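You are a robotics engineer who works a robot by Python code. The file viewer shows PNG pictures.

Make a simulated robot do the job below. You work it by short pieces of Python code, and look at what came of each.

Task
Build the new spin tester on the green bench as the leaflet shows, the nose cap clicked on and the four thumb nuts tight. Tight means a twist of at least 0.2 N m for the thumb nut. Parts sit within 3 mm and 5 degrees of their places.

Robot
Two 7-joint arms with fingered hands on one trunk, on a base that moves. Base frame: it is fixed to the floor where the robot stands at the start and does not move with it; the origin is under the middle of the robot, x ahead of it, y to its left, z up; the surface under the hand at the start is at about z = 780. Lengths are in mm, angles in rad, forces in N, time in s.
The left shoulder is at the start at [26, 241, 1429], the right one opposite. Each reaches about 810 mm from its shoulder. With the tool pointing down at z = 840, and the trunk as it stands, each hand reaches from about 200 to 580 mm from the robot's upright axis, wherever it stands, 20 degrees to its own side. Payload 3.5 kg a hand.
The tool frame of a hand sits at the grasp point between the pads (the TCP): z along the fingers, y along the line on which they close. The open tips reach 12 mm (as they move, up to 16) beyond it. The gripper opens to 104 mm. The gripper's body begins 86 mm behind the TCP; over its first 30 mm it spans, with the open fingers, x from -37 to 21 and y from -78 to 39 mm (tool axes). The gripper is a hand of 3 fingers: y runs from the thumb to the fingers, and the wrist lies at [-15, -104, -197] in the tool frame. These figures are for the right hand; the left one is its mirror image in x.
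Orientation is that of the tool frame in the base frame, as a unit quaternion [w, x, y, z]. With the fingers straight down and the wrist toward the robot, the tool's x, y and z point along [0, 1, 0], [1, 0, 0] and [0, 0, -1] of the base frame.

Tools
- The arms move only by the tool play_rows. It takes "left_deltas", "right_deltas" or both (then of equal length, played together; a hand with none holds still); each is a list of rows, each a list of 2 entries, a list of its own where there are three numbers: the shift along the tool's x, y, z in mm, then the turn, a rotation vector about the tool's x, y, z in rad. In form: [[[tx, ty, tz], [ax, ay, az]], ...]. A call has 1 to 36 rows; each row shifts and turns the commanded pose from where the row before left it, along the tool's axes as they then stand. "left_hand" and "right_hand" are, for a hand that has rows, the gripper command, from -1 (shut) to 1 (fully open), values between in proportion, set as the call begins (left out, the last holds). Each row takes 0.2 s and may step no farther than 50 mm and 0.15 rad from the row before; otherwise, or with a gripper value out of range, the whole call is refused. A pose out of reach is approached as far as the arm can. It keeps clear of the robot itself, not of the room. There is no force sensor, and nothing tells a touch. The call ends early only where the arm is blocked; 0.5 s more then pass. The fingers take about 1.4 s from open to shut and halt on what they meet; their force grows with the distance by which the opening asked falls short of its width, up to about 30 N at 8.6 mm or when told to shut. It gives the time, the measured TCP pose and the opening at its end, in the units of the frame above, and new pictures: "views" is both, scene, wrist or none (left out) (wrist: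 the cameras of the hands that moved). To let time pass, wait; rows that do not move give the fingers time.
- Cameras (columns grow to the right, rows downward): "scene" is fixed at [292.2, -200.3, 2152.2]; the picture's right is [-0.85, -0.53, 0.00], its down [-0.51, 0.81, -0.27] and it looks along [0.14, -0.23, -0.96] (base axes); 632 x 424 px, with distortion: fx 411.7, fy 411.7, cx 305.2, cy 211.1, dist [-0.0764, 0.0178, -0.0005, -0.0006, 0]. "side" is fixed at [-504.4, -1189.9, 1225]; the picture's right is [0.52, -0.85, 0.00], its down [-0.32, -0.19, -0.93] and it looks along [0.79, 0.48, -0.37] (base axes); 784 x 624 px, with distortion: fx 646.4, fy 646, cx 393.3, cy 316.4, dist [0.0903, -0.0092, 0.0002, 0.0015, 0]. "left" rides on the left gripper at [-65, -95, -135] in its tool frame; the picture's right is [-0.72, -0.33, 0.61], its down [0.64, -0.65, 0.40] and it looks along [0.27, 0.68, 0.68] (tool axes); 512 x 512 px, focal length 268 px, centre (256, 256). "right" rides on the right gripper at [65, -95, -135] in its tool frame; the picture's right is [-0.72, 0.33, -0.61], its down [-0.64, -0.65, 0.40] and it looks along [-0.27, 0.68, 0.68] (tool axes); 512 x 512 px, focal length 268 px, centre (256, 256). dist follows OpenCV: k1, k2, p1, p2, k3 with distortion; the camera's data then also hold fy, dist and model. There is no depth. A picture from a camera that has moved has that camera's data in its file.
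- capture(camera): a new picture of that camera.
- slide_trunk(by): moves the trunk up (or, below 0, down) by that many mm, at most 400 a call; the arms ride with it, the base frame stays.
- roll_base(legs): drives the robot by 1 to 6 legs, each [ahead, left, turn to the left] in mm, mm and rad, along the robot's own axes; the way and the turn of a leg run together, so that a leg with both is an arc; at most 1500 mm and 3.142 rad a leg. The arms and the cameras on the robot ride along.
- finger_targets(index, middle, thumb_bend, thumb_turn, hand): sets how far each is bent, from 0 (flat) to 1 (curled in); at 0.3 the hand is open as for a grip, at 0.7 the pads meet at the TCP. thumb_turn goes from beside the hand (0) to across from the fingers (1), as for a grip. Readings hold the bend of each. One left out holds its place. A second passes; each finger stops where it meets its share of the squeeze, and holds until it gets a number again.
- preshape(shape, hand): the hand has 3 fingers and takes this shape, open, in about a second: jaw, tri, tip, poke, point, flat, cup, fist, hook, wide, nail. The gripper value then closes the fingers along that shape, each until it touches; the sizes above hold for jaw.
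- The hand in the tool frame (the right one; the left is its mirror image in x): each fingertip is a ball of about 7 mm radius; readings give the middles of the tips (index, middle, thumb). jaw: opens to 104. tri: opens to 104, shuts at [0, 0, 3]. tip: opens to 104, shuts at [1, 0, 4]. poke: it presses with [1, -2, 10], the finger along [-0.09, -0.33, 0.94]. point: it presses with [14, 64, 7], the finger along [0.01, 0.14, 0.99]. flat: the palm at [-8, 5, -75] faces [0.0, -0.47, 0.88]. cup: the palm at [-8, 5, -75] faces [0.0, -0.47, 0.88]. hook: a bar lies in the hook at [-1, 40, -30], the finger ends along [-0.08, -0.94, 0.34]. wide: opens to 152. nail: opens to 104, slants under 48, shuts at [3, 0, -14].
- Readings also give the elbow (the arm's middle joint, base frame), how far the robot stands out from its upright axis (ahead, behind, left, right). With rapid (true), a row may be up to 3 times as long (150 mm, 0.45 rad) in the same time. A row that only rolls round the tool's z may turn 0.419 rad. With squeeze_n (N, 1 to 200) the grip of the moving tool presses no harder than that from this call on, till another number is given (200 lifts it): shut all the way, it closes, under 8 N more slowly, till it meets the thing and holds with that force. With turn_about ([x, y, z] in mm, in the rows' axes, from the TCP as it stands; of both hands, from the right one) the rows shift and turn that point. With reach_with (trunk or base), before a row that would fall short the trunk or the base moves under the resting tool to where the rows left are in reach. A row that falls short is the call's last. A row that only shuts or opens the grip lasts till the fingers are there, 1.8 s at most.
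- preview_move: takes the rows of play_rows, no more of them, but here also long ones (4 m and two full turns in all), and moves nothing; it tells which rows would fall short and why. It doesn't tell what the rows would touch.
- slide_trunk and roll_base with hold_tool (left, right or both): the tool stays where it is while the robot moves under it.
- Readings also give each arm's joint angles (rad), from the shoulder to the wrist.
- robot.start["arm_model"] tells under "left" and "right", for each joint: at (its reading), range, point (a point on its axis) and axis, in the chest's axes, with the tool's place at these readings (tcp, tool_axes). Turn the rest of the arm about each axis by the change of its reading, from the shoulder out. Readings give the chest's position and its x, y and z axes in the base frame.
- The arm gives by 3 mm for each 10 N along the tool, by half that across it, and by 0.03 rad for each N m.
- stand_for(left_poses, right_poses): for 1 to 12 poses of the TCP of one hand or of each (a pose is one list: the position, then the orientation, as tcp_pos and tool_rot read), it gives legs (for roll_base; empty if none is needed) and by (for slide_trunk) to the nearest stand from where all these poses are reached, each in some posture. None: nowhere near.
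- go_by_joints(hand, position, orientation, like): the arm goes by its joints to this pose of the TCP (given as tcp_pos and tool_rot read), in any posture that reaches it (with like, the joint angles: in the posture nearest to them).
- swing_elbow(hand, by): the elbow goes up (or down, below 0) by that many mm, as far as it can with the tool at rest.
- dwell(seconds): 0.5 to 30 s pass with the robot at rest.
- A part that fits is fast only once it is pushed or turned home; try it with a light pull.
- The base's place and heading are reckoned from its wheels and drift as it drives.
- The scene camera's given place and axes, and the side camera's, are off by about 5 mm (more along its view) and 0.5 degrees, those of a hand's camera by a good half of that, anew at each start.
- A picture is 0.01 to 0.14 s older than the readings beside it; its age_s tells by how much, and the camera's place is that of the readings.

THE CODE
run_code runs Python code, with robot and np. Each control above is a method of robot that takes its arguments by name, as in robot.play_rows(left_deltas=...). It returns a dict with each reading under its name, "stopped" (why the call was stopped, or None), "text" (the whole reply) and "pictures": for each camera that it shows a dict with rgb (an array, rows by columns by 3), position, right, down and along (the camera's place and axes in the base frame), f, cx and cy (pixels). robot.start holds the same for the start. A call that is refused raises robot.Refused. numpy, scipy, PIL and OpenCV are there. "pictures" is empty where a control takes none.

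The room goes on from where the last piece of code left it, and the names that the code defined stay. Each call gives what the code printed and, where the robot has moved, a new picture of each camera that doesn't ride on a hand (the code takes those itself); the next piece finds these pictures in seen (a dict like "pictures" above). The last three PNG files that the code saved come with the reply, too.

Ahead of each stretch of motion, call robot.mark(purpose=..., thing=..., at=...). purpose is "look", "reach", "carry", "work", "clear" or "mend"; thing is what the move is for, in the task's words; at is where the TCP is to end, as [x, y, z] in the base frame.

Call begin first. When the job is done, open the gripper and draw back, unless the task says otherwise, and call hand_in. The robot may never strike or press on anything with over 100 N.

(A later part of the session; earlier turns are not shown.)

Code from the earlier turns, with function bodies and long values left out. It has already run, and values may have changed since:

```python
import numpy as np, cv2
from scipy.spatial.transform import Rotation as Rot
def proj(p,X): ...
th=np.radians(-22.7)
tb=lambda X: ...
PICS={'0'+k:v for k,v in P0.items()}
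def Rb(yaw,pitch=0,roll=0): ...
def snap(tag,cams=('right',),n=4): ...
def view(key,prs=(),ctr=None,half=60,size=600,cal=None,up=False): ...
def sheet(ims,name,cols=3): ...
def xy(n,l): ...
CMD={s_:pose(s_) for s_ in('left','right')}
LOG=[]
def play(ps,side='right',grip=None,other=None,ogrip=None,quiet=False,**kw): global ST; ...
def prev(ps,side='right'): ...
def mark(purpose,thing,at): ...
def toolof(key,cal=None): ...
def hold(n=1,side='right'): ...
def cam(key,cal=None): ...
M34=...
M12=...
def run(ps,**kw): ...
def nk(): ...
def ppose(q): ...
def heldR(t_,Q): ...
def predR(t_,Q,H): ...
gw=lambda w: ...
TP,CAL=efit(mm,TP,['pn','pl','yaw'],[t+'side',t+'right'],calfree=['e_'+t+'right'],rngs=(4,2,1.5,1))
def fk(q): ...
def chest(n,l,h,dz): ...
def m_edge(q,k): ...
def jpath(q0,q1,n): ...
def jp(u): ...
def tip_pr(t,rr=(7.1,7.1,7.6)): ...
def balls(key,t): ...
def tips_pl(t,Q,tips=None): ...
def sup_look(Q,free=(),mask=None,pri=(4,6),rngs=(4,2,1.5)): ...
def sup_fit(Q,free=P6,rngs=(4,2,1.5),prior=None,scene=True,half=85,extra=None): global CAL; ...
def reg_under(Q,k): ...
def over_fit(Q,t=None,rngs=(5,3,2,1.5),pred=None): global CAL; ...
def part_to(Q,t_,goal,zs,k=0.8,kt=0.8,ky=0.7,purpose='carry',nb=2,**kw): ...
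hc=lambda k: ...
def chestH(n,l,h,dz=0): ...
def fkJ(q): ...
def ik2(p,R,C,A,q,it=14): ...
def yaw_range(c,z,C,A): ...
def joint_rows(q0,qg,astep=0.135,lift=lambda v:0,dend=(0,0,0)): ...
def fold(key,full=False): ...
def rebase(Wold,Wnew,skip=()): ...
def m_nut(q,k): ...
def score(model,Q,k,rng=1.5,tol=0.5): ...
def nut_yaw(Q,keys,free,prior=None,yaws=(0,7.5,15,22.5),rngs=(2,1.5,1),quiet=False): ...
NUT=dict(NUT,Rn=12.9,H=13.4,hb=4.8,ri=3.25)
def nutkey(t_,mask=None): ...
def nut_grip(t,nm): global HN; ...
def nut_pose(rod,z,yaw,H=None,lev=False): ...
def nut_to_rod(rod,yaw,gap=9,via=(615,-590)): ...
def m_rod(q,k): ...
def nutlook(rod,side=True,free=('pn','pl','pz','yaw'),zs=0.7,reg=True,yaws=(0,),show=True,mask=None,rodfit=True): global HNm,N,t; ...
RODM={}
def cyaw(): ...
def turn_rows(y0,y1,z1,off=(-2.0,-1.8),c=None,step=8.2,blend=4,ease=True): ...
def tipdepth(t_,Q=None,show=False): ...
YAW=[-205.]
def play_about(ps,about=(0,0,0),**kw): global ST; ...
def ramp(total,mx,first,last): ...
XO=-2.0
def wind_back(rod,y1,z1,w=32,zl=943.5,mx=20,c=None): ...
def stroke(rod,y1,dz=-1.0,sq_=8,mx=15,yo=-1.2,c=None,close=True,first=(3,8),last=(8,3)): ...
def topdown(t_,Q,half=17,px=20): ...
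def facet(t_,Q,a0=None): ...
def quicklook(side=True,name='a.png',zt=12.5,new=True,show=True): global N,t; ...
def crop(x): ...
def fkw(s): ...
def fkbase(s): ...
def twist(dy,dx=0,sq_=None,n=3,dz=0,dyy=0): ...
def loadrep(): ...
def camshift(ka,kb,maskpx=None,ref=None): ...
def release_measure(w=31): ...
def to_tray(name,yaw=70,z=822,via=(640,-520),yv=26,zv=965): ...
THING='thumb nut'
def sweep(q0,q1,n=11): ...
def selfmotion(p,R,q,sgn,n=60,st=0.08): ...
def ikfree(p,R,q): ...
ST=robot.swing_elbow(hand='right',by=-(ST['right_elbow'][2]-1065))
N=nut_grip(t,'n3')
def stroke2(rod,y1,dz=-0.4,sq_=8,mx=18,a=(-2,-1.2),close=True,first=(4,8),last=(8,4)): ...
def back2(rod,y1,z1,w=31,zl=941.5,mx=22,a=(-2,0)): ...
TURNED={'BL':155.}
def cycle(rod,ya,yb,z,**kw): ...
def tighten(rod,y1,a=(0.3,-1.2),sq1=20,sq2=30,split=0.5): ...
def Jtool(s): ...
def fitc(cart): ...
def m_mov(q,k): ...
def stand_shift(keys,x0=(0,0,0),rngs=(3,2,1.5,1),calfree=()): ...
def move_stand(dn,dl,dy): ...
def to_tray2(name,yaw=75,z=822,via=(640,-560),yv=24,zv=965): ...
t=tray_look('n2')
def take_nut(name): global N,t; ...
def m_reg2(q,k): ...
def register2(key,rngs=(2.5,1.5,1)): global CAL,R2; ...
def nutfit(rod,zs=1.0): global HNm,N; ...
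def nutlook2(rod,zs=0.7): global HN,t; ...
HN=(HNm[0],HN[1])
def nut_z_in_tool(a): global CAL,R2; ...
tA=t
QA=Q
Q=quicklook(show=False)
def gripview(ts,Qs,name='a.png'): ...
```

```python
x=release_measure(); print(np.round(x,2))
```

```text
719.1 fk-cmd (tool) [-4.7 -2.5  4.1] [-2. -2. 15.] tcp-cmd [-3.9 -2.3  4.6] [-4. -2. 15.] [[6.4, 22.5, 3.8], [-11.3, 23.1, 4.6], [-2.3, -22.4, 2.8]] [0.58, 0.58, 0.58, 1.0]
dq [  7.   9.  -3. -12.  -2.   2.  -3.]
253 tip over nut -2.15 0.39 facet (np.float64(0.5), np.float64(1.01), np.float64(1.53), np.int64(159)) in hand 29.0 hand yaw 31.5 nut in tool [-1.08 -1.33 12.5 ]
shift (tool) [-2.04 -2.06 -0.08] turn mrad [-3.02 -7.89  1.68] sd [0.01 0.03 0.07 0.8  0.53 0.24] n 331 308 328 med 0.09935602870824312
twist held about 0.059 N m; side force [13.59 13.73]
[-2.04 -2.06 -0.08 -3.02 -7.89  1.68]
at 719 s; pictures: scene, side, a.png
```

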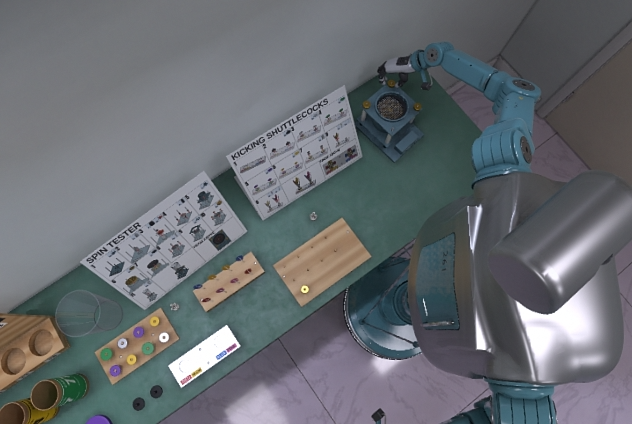

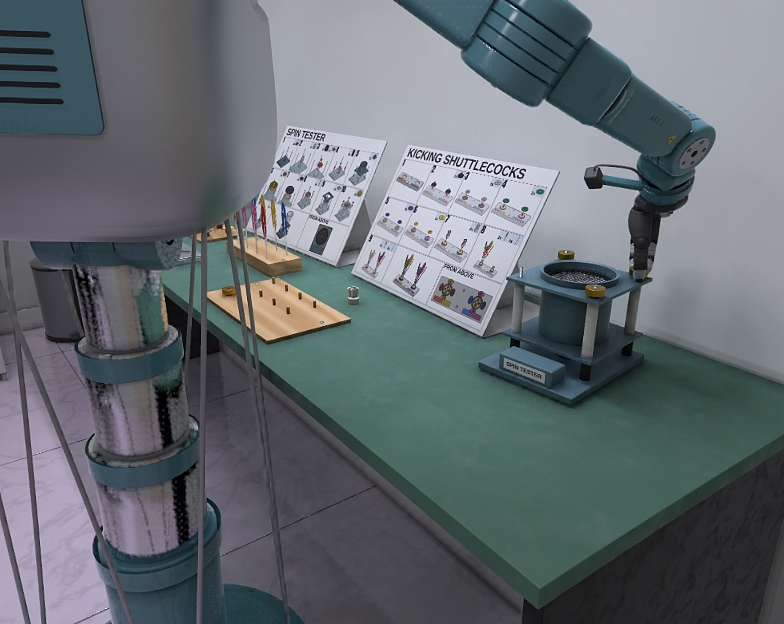

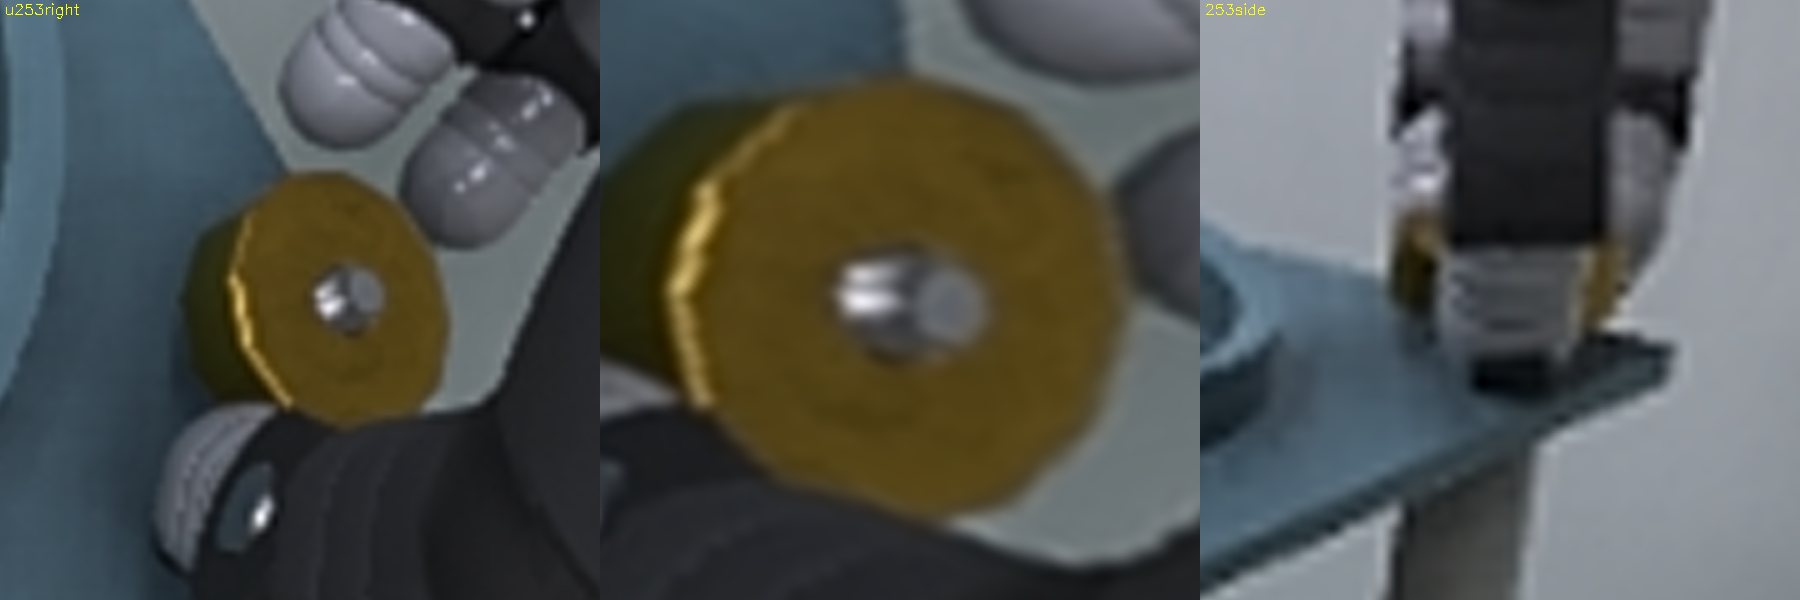

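```python
ks=[k for k in PICS if k.endswith('right') and not k.startswith('u') and k[:3].isdigit() and int(k[:3])>=195]
for k in ks:
    T,R=toolof(k); p=PICS[k]
    print(k,np.round(tb(T),1),round(np.degrees(np.arctan2(R[1,1],R[0,1])-th)),end=' | ')
```

```text
195right [ 699.3 -793.1  936.3] 154 | 196right [ 701.1 -789.8  935.2] 60 | 197right [ 704.4 -790.9  934.6] -75 | 198right [ 700.8 -792.7  934.3] 155 | 199right [ 701.2 -789.8  934.9] 60 | 200right [ 699.2 -790.7  935.3] 60 | 201right [ 703.4 -788.3  934.7] 15 | 202right [ 703.2 -788.7  935. ] 3 | 203right [ 707.3 -786.5  936.5] -49 | 204right [ 702.5 -789.7  938.1] -49 | 205right [ 705.8 -789.2  935.7] -69 | 206right [ 702.2 -791.   935.5] -81 | 207right [ 703.3 -791.6  934.7] -99 | 207Lright [ 703.1 -792.1  935.1] -99 | 208right [ 700.3 -792.9  935.4] -99 | 208Lright [ 700.3 -792.9  935.4] -99 | 209right [ 701.2 -792.6  934.4] -135 | 210right [ 699.2 -790.5  933.7] 196 | 210Lright [ 699.2 -792.2  935.9] 195 | 211right [ 697.2 -794.7  936.2] 195 | 211Lright [ 697.2 -794.7  936.2] 195 | 212right [ 437.3 -312.6  820.2] 70 | 213right [ 438.5 -314.   803.2] 70 | 214right [ 438.  -314.3  803.4] 70 | 215right [ 437.9 -314.5  803.2] 70 | 216right [ 807.5 -659.5  957.1] 103 | 217right [ 807.  -658.   953.5] 103 | 218right [ 807.  -658.2  947.6] 103 | 219right [ 805.7 -660.1  940.1] 103 | 220right [ 813.8 -660.3  939.7] -52 | 221right [ 808.3 -662.   936.4] 122 | 222right [ 810. -661.  935.] -52 | 223right [ 810.7 -662.3  937. ] -52 | 224right [ 812.2 -661.1  934.8] -52 | 225right [ 809.1 -663.1  935.9] 122 | 226right [ 810.8 -658.4  934.8] 44 | 227right [ 812.5 -657.7  936.5] -4 | 228right [ 813.5 -656.3  936.2] -22 | 229right [ 815.2 -658.1  935.4] -50 | 229Lright [ 815.  -658.1  936.5] -50 | 230right [ 810.8 -662.2  935.9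] -50 | 230Lright [ 810.8 -662.2  935.9] -50 | 231right [ 810.8 -659.1  936.9] 21 | 232right [ 816.2 -663.3  937.9] -44 | 233right [ 818.5 -663.1  960.1] -44 | 234right [ 447.5 -200.3  825.1] 75 | 235right [ 447.5 -200.7  803.6] 75 | 236right [ 447.3 -200.7  804.1] 75 | 237right [ 820.4 -771.3  956.5] 73 | 238right [ 818.6 -773.   952.9] 73 | 239right [ 818.4 -772.4  948.7] 73 | 240right [ 815.2 -773.6  938.8] 73 | 241right [ 823.9 -775.5  937.7] -98 | 242right [ 821.  -777.   934.8] -99 | 243right [ 823.6 -776.2  933.5] -99 | 244right [ 823.3 -776.4  933.5] -98 | 245right [ 817.4 -773.5  935.4] 75 | 246right [ 821.6 -773.6  934.1] 26 | 247right [ 823.1 -773.5  934.3] -21 | 248right [ 819.7 -776.2  933.8] -67 | 249right [ 819.  -774.3  934. ] 65 | 250right [ 819.4 -772.5  934.7] 46 | 251right [ 816.8 -773.5  935. ] 45 | 252right [ 815.2 -770.9  934.1] 31 | 252Lright [ 815.2 -770.9  934.1] 31 | 253right [ 821.1 -772.8  933.8] 32 | 253Lright [ 821.1 -772.8  933.8] 32 |
at 719 s; pictures: none, as the robot has not moved
```

```python
ims=[];ims2=[]
for t_ in ['211','230','231','245','249','253']:
    CAL.setdefault('e_'+t_+'right',np.zeros(6))
    Qq=predR(t_,N,(np.array([-2,-0.8,12.5]),HN[1])); h,d,Qq=tipdepth(t_,Qq); f=facet(t_,Qq)
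    print(t_,h,d,f,heldR(t_,Qq)[0])
    c=proj(cam('u'+t_+'right'),ppose(Qq)[0]+[0,0,13.4])[0]
    ims.append(view('u'+t_+'right',(),ctr=tuple(c),half=26,size=600))
sheet(ims,'a.png',3)
```

```text
211 2.65 0.02 (np.float64(15.5), np.float64(0.4), np.float64(1.21), np.int64(147)) [-0.07 -4.07 12.5 ]
230 -0.45 0.33 (np.float64(16.0), np.float64(0.51), np.float64(1.04), np.int64(163)) [ 1.02 -0.98 12.5 ]
231 0.15 0.48 (np.float64(15.0), np.float64(1.24), np.float64(1.38), np.int64(149)) [-0.82 -3.08 12.5 ]
245 -0.05 0.3 (np.float64(15.5), np.float64(0.65), np.float64(1.27), np.int64(155)) [-1.63 -1.23 12.5 ]
249 -1.95 0.73 (np.float64(28.0), np.float64(0.78), np.float64(1.22), np.int64(165)) [-1.4   0.47 12.51]
253 -2.15 0.39 (np.float64(0.5), np.float64(1.02), np.float64(1.53), np.int64(159)) [-1.08 -1.33 12.5 ]
at 719 s; pictures: a.png
```

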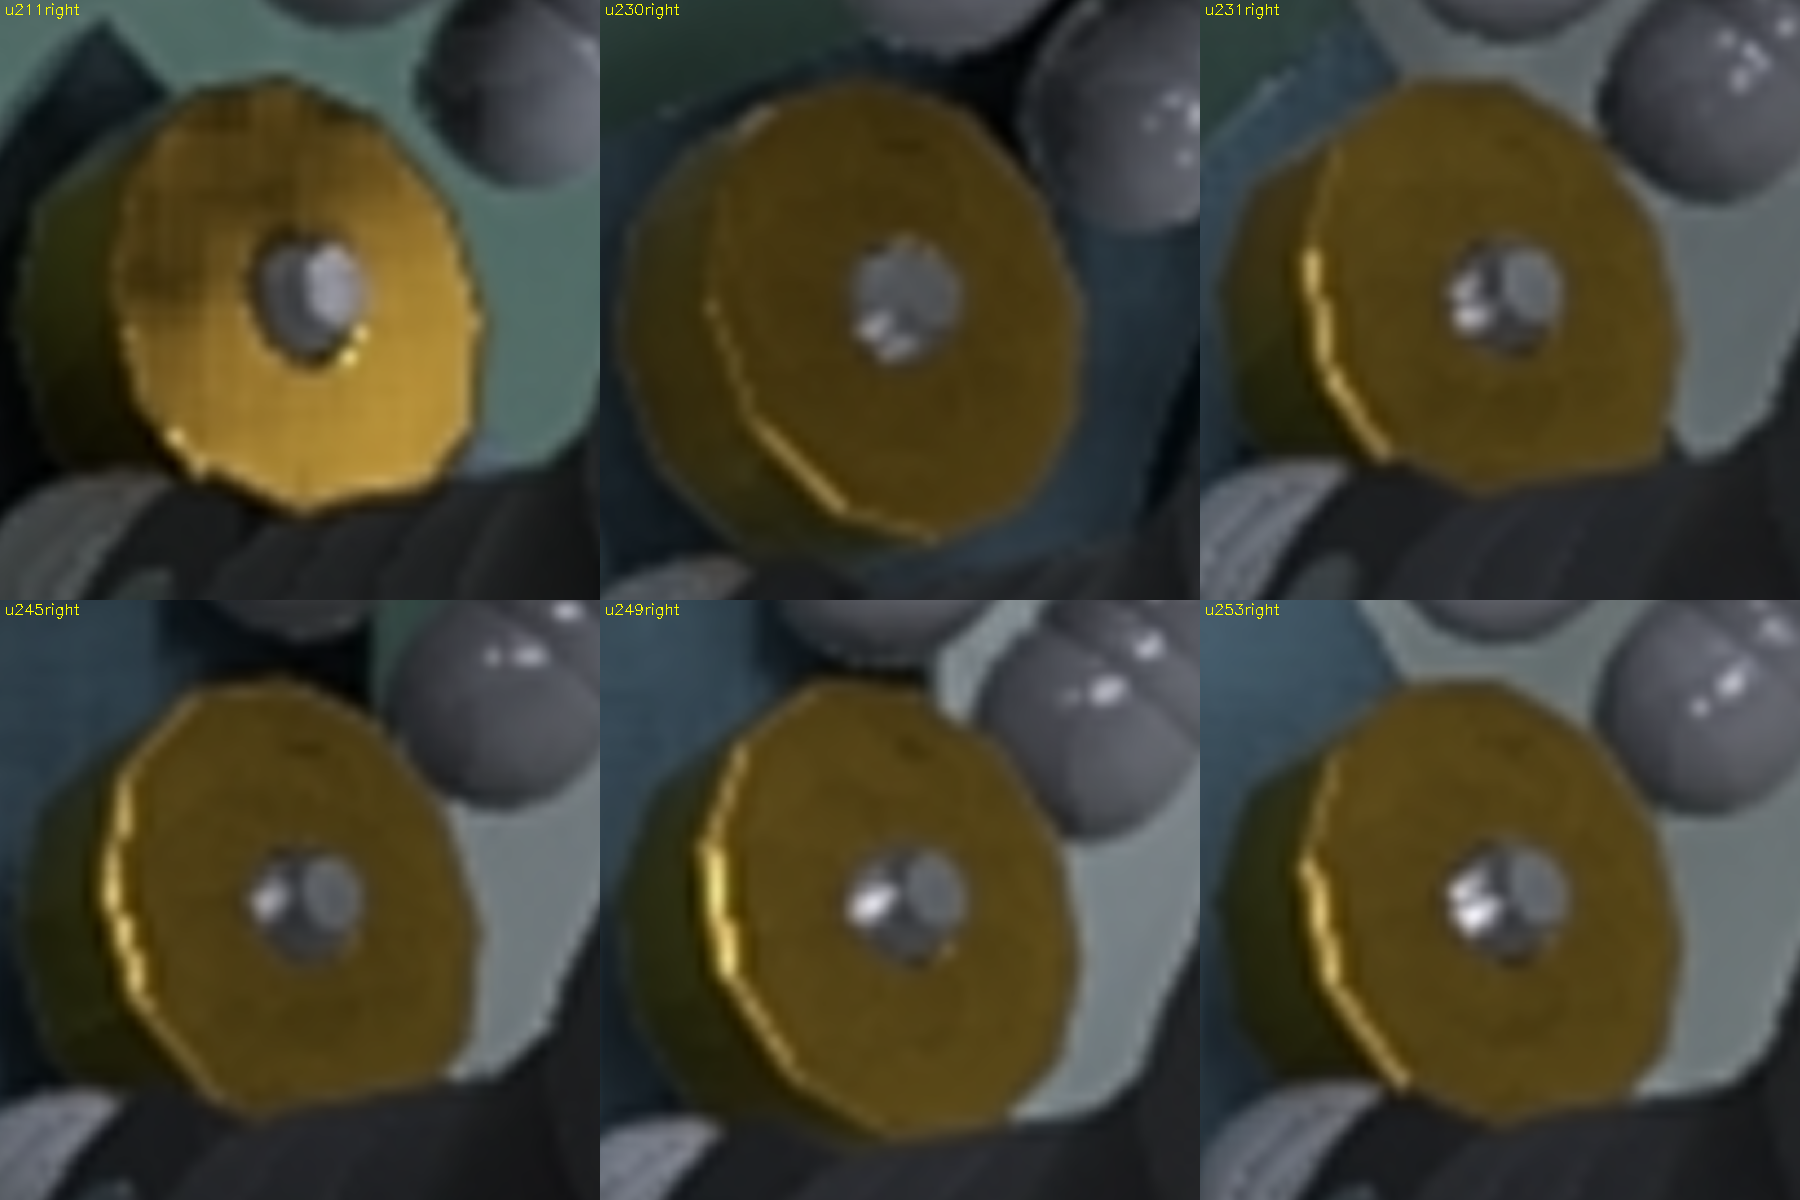

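```python
print(YAW, np.round(tb(CMD['right'][0]),1))
p0,R0=CMD['right']; a=np.array([-2,0,0.]); c=xy(*RODM['BR'])
ps=[]
for y,z in [(36,935.0),(46,936.0),(58,936.0),(67,935.5),(70,935.0)]:
    R=Rb(y); ps.append((np.r_[c,z]-R@np.array([-1.5,-0.6,0.]),R))
mark('reach',THING,ps[-1][0]); print(prev(ps).split('\n')[0]); play_about(ps,a); YAW[0]=70
Q=quicklook(show=False); loadrep()
```

```text
[32] [ 821.9 -772.8  933.9]
every row is in reach
right t=720.7 at [ 820.69 -776.65  930.6 ] yaw 69.0 meas-cmd [-0.41 -4.43 -4.4 ] rot [  1.95   2.05 -17.24] w=30.9 q=[-0.45, 0.949, 0.679, 0.689, 1.817, -1.232, -1.696] chest z 1386.8 stopped=None
254 tip over nut -0.5 0.52 facet (np.float64(26.5), np.float64(0.68), np.float64(1.17), np.int64(159)) in hand 17.0 hand yaw 69.5 nut in tool [-1.85 -0.71 12.5 ]
720.7 fk-cmd (tool) [-0.7 -5.9  4.8] [-0.  2. 18.] tcp-cmd [-1.2 -4.3  4.4] [-1.  3. 17.] [[6.4, 22.5, 3.8], [-11.3, 23.1, 4.6], [-0.3, -23.5, 3.5]] [0.58, 0.58, 0.58, 1.0]
at 721 s; pictures: scene, side
```

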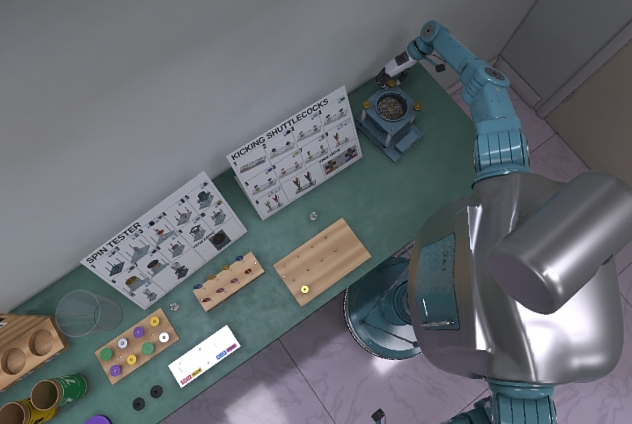

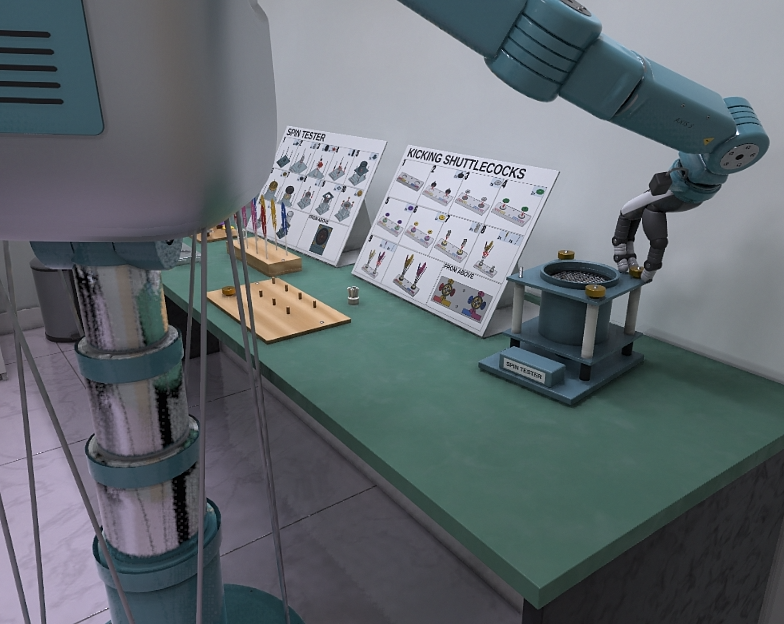

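```python
mark('work',THING,CMD['right'][0]); play(hold(1),grip=-1,squeeze_n=20,quiet=True); loadrep()
tA=t; QA=Q
f=np.array(ST['right_fingertips']); gap=f[:2,1].mean()-f[2,1]; print('gap',gap)
if gap>28:
    twist(-16,n=3)
Q=quicklook(show=False); gripview([tA,t],[QA,Q])
```

```text
722.1 fk-cmd (tool) [ 0.6 -5.   5. ] [ 3.  2. 17.] tcp-cmd [-0.3 -5.3  5.6] [ 1.  2. 19.] [[6.4, 10.6, 4.1], [-10.4, 11.0, 2.2], [2.7, -13.5, 3.3]] [0.69, 0.67, 0.65, 1.0]
gap 24.3
255 tip over nut -0.45 1.91 facet (np.float64(28.0), np.float64(1.56), np.float64(1.66), np.int64(91)) in hand 18.6 hand yaw 69.4 nut in tool [-2.95 -0.91 12.5 ]
at 722 s; pictures: scene, side, a.png
```

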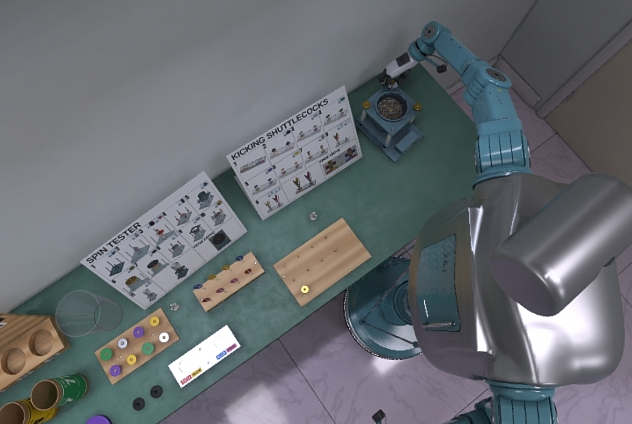

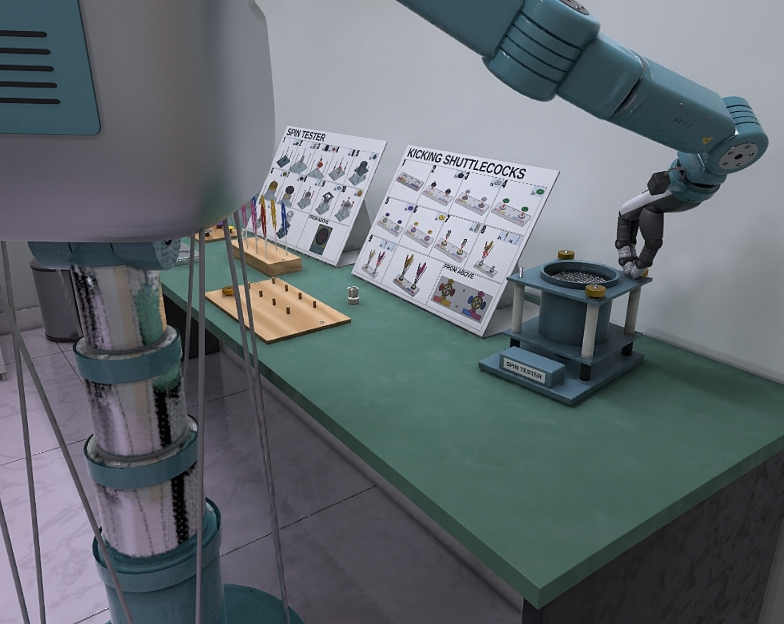

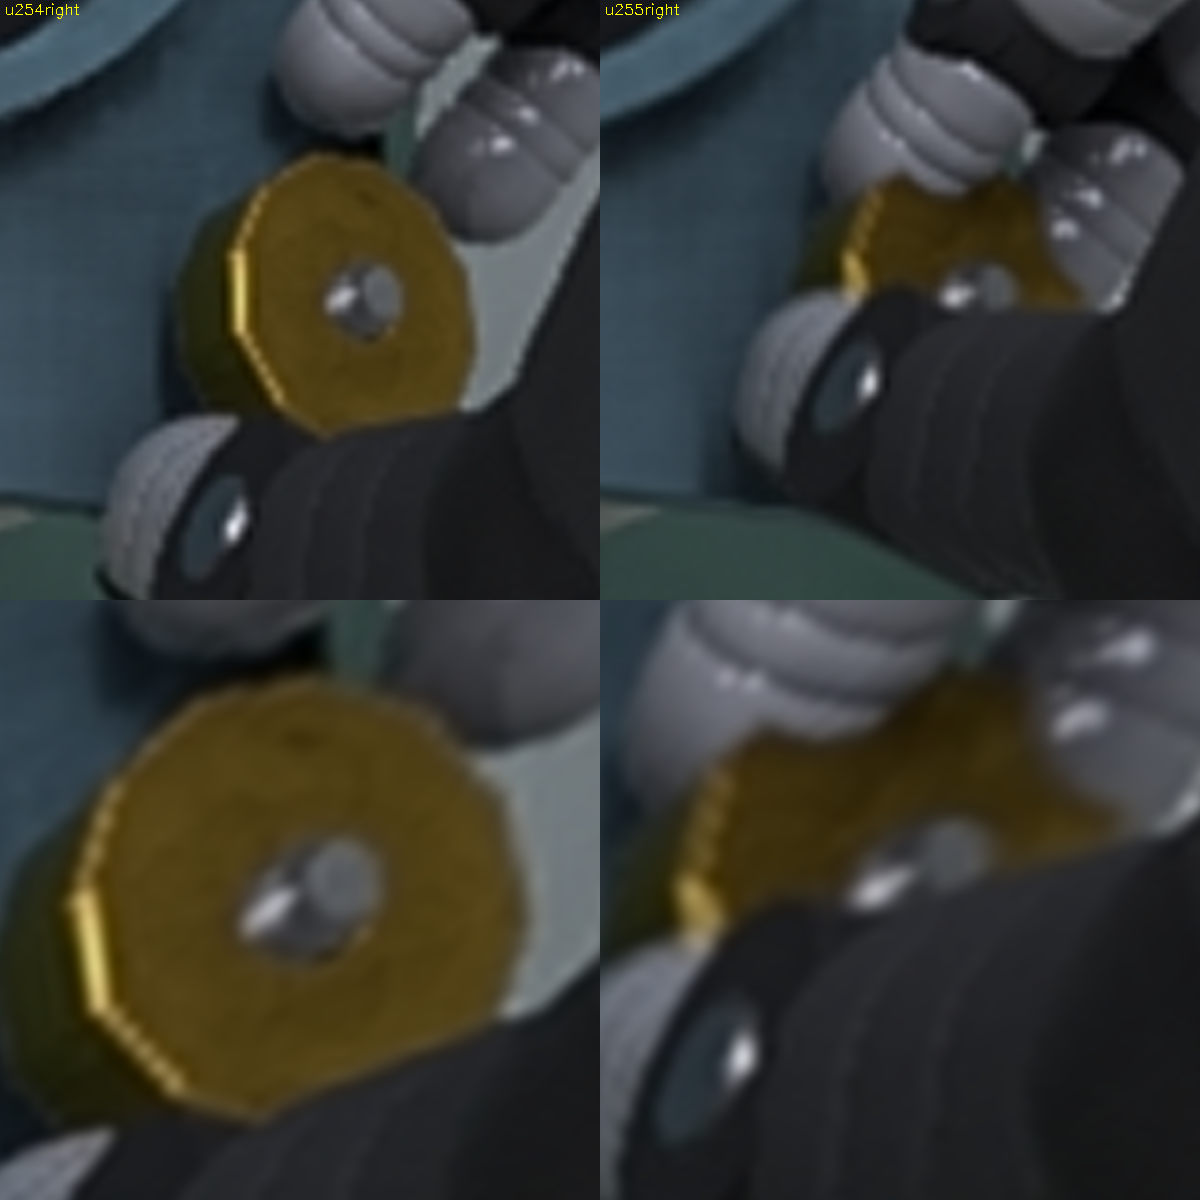

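```python
for side,(p,R),s in LOG:
    if 472<s['clock']<487 or 690<s['clock']:
        y=np.degrees(np.arctan2(R[1,1],R[0,1])-th)
        print(s['clock'],np.round(tb(p),1),round(y),s['right_width'],s['right_fingertips'])
sheet([view('u'+k+'right',(),ctr=(242,312),half=40,size=500) for k in ['198','199','200','201','202','203','204','205']],'a.png',4)
```

```text
472.7 [ 702.9 -793.6  934.2] 165 31.4 [[5.4, 23.3, 4.1], [-11.0, 22.9, 4.2], [0.4, -23.3, 2.8]]
474.1 [ 702.9 -793.6  934.2] 165 17.3 [[5.8, 13.8, 3.8], [-12.1, 14.0, 4.0], [0.2, -19.2, 2.9]]
476.6 [ 702.3 -789.7  933.9] 60 13.6 [[5.9, 9.6, 3.1], [-10.5, 11.5, 2.9], [-0.7, -15.4, 1.5]]
478.5 [ 704.1 -789.5  933.9] 15 11.9 [[6.4, 7.9, 3.4], [-11.3, 9.8, 3.1], [-1.7, -15.9, 2.9]]
479.5 [ 704.5 -789.6  933.9] 3 11.9 [[6.1, 9.2, 3.3], [-10.2, 11.2, 3.2], [-1.6, -14.8, 2.0]]
481.2 [ 705.7 -791.3  933.9] -49 10.1 [[5.8, 4.6, 2.2], [-11.4, 13.7, 4.1], [5.2, -10.7, 2.6]]
482.9 [ 705.7 -791.3  935.4] -49 29.7 [[6.2, 23.1, 4.1], [-10.4, 22.9, 4.3], [-0.2, -22.6, 3.1]]
484.0 [ 705.7 -791.3  935.4] -49 16.4 [[6.1, 14.7, 3.8], [-11.4, 17.0, 3.5], [0.2, -17.0, 2.7]]
485.6 [ 705.7 -792.1  933.6] -69 16.4 [[6.7, 13.8, 2.9], [-11.4, 17.0, 3.5], [-3.6, -17.4, 3.1]]
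486.6 [ 703.6 -792.9  933.6] -81 16.4 [[5.7, 15.2, 3.3], [-10.6, 14.4, 3.0], [-1.4, -17.9, 3.8]]
691.8 [ 824.1 -774.8  935.7] -98 16.3 [[6.3, 12.6, 4.1], [-11.5, 15.7, 4.0], [-0.1, -17.9, 2.8]]
695.9 [ 820.4 -772.8  935.6] 75 28.0 [[5.9, 22.7, 3.6], [-11.3, 22.3, 4.0], [0.6, -23.7, 3.7]]
699.6 [ 824.1 -774.7  935.2] -97 5.8 [[5.6, 9.0, 4.0], [-11.2, 11.1, 3.9], [-0.8, -15.0, 3.4]]
703.7 [ 820.4 -772.8  935. ] 75 31.8 [[5.9, 22.5, 4.4], [-10.6, 22.8, 3.6], [0.2, -23.8, 2.8]]
707.1 [ 822.3 -772.   934.7] 27 10.9 [[5.8, 10.9, 4.0], [-12.1, 9.5, 4.9], [-0.3, -15.3, 1.7]]
708.8 [ 823.3 -772.4  934.7] -21 10.3 [[6.3, 10.4, 4.4], [-11.8, 9.8, 4.3], [-1.2, -15.6, 3.3]]
710.6 [ 823.6 -773.4  934.7] -66 9.5 [[5.8, 11.7, 4.2], [-11.6, 5.2, 2.9], [-3.1, -15.6, 1.1]]
714.4 [ 821.1 -773.6  933.9] 66 32.2 [[6.2, 23.8, 3.7], [-10.9, 21.1, 3.9], [-0.6, -24.1, 2.9]]
716.6 [ 821.3 -772.9  933.9] 46 10.9 [[7.0, 8.7, 4.2], [-11.8, 13.5, 2.1], [-2.2, -14.1, 2.1]]
717.7 [ 821.9 -772.8  933.9] 32 6.2 [[6.7, 4.2, 3.4], [-12.6, 12.4, 3.0], [-7.7, -12.9, 2.0]]
719.1 [ 821.9 -772.8  933.9] 32 31.5 [[6.4, 22.5, 3.8], [-11.3, 23.1, 4.6], [-2.3, -22.4, 2.8]]
720.7 [ 821.1 -772.2  935. ] 70 30.9 [[6.4, 22.5, 3.8], [-11.3, 23.1, 4.6], [-0.3, -23.5, 3.5]]
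722.1 [ 821.1 -772.2  935. ] 70 11.0 [[6.4, 10.6, 4.1], [-10.4, 11.0, 2.2], [2.7, -13.5, 3.3]]
at 722 s; pictures: a.png
```

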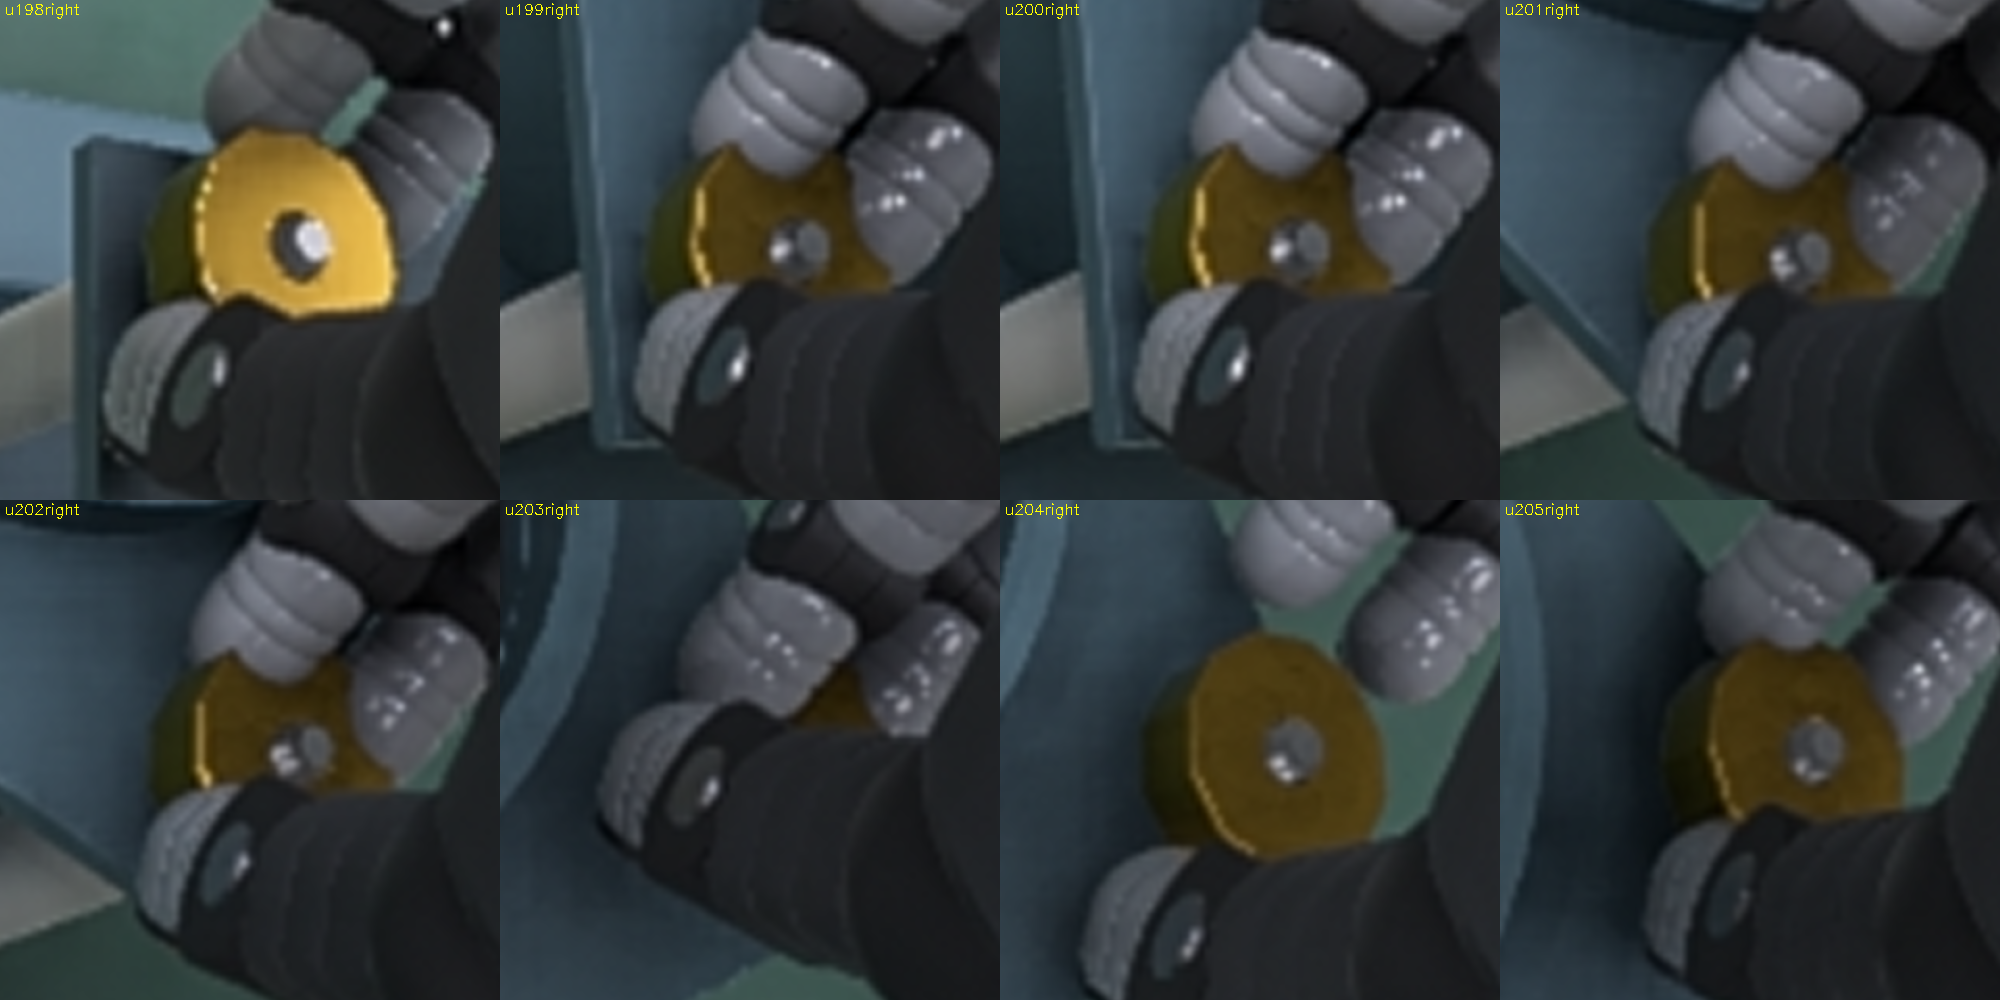

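```python
tA=t; QA=Q
twist(-16,dx=-3,sq_=28,n=3)
Q=quicklook(show=False); gripview([tA,t],[QA,Q]); print(stand_shift([t+'side']))
```

```text
723.6 fk-cmd (tool) [1.  1.8 5.9] [-4.  4. 13.] tcp-cmd [3.2 0.3 6.1] [-3.  4. 11.] [[5.3, 1.4, 1.6], [-11.1, 5.9, 2.0], [12.7, 6.8, -3.1]] [0.72, 0.71, 0.77, 0.96]
256 tip over nut 2.75 1.34 facet (np.float64(4.5), np.float64(0.09), np.float64(0.25), np.int64(12)) in hand 10.8 hand yaw 53.7 nut in tool [-1.2   0.63 12.5 ]
dn=1.00(0.17)  dl=-1.14(0.14)  dy=-0.65(0.11)
    256side 313/336 med 0.21;
{'dn': np.float64(0.9997233558783907), 'dl': np.float64(-1.1426498727878969), 'dy': np.float64(-0.6489087984401403)}
at 724 s; pictures: scene, side, a.png
```

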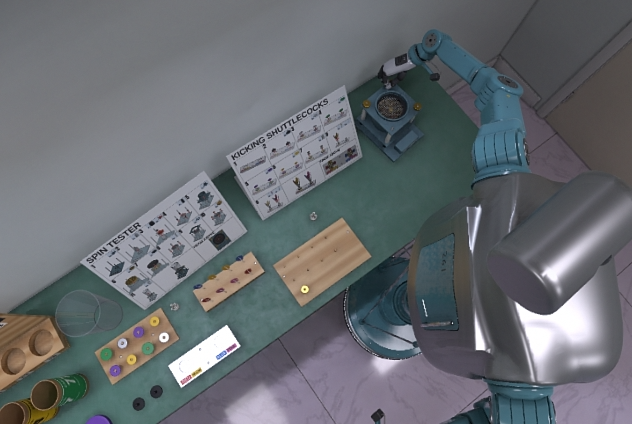

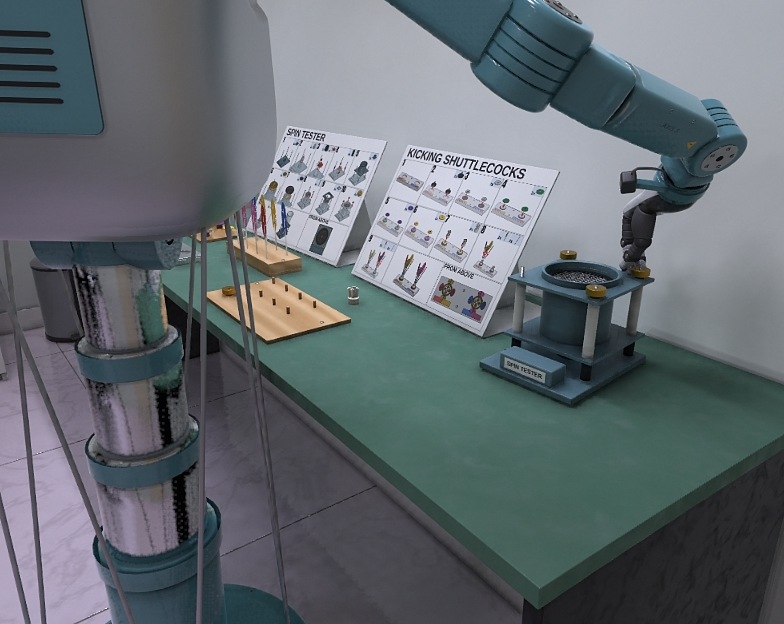

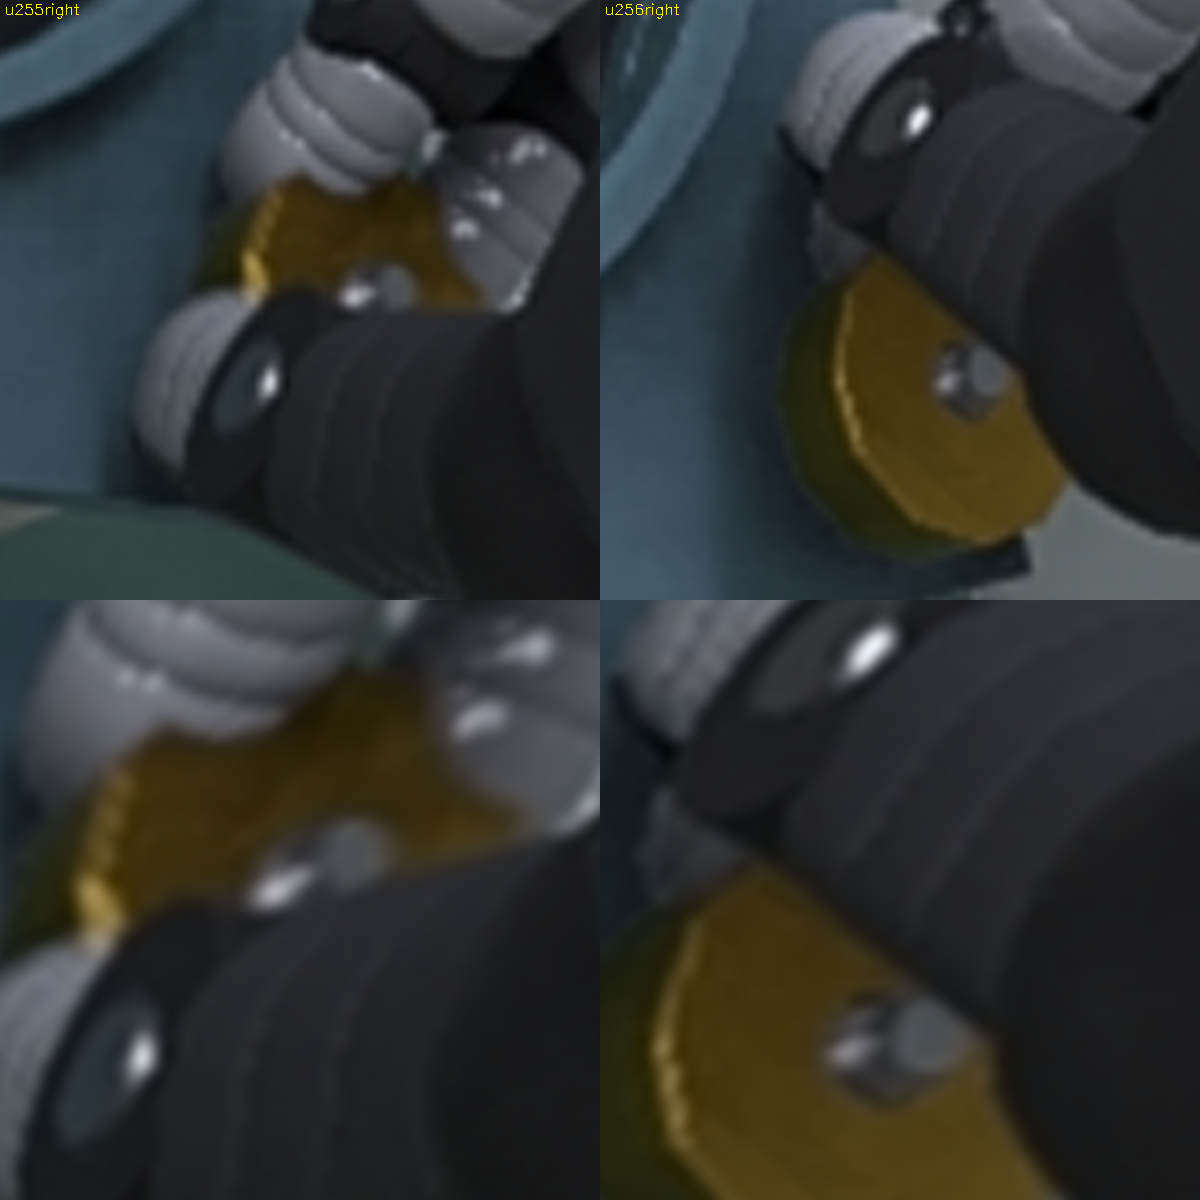

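```python
p0,R0=CMD['right']
mark('mend',THING,p0+[0,0,14])
ps=[(p0+R0@np.array([0,2.5,0])+[0,0,3],R0),(p0+R0@np.array([0,2.5,0])+[0,0,10],R0),(p0+R0@np.array([0,1,0])+[0,0,15],R0)]
run(ps,squeeze_n=3,quiet=True); loadrep()
c=xy(*RODM['BR']); R=Rb(70)
ps=[(np.r_[c,950]-Rb(62)@np.array([0.,-0.6,0]),Rb(62)),(np.r_[c,950]-R@np.array([0.,-0.6,0]),R)]
run(ps,grip=gw(33),quiet=True); YAW[0]=70; loadrep()
t=nk(); snap(t,('right','side'),6); PICS[t+'right']['mask']=M34|M12
print(stand_shift([t+'side']))
sheet([view(t+'right',(),ctr=(242,300),half=110,size=800)],'a.png',1)
```

```text
725.6 fk-cmd (tool) [-1.8 -1.9  5.5] [ 0. -1. 18.] tcp-cmd [-2.1 -2.3  4.2] [-1. -2. 18.] [[5.2, 1.6, 2.7], [-11.4, 6.1, 3.7], [12.2, 1.8, -0.1]] [0.71, 0.7, 0.75, 0.97]
727.1 fk-cmd (tool) [-0.8 -3.7  5.7] [-1. -4. 21.] tcp-cmd [-2.3 -4.1  4. ] [ 1. -3. 19.] [[6.2, 23.2, 3.7], [-11.0, 22.8, 4.6], [0.6, -25.6, 3.4]] [0.58, 0.58, 0.58, 1.0]
dn=1.12(0.17)  dl=-1.31(0.15)  dy=-0.74(0.11)
    257side 312/336 med 0.22;
{'dn': np.float64(1.1196813156991192), 'dl': np.float64(-1.3141753138525785), 'dy': np.float64(-0.7448870655238019)}
at 727 s; pictures: scene, side, a.png
```

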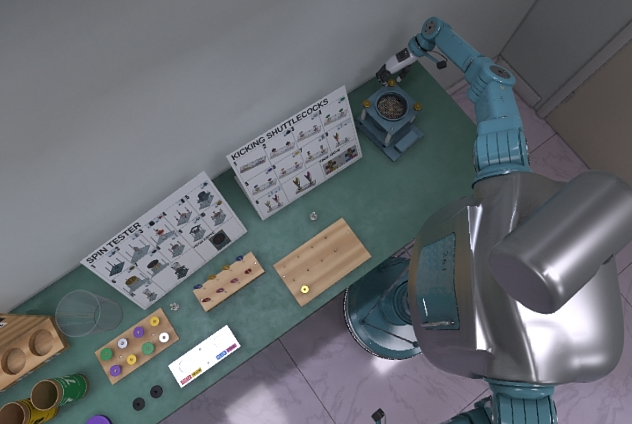

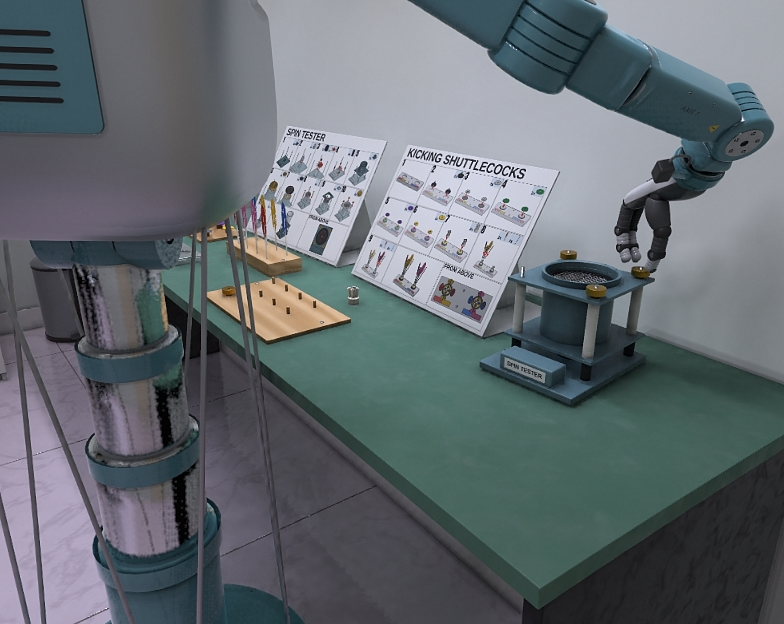

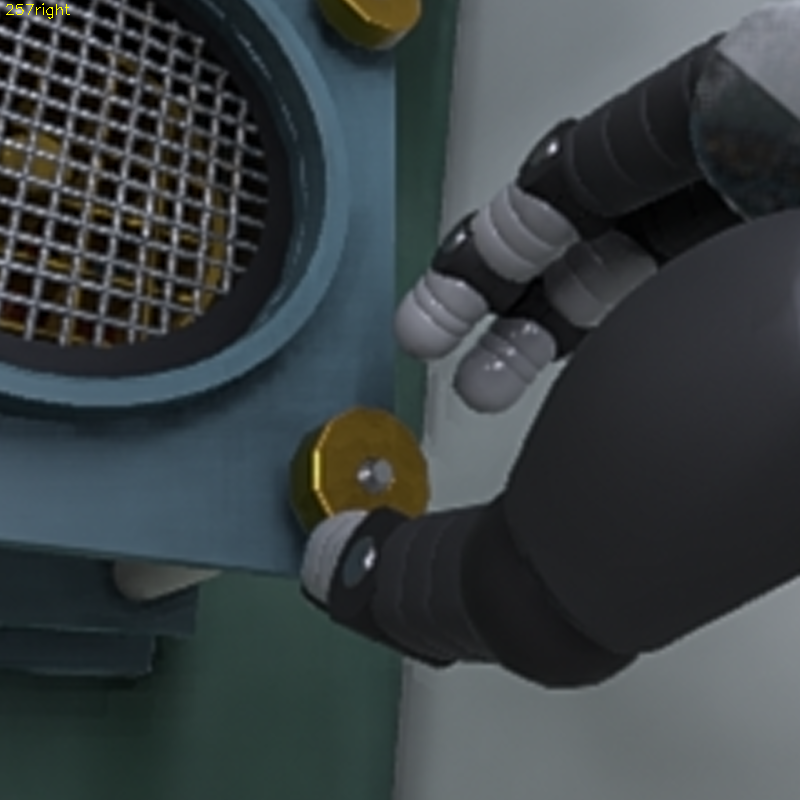

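```python
move_stand(1.27,-1.68,-0.8); print(RODM); print(stand_shift([t+'side']))
Q=quicklook(new=False,zt=27.0); T,R=toolof(t+'right'); print(np.round(tb(T),1),np.round(tb(CMD['right'][0]),1), np.round(tb(ppose(Q)[0]),1))
```

```text
{'FR': (np.float64(703.7529499463109), np.float64(-790.9484369909313)), 'BL': (np.float64(808.3972121447521), np.float64(-656.8148155944154)), 'BR': (np.float64(822.8462777407844), np.float64(-775.9162222773535))}
dn=-0.15(0.17)  dl=0.37(0.15)  dy=0.06(0.11)
    257side 312/336 med 0.22;
{'dn': np.float64(-0.15087856821626844), 'dl': np.float64(0.36600160919845237), 'dy': np.float64(0.05565479703600884)}
257 tip over nut -0.05 0.74 facet (np.float64(25.0), np.float64(0.64), np.float64(1.08), np.int64(135)) in hand 15.8 hand yaw 69.2 nut in tool [-1.48 -3.74 27.  ]
[ 819.1 -774.1  950.3] [ 822.5 -772.7  950. ] [ 819.3 -778.2  923.3]
at 727 s; pictures: a.png
```

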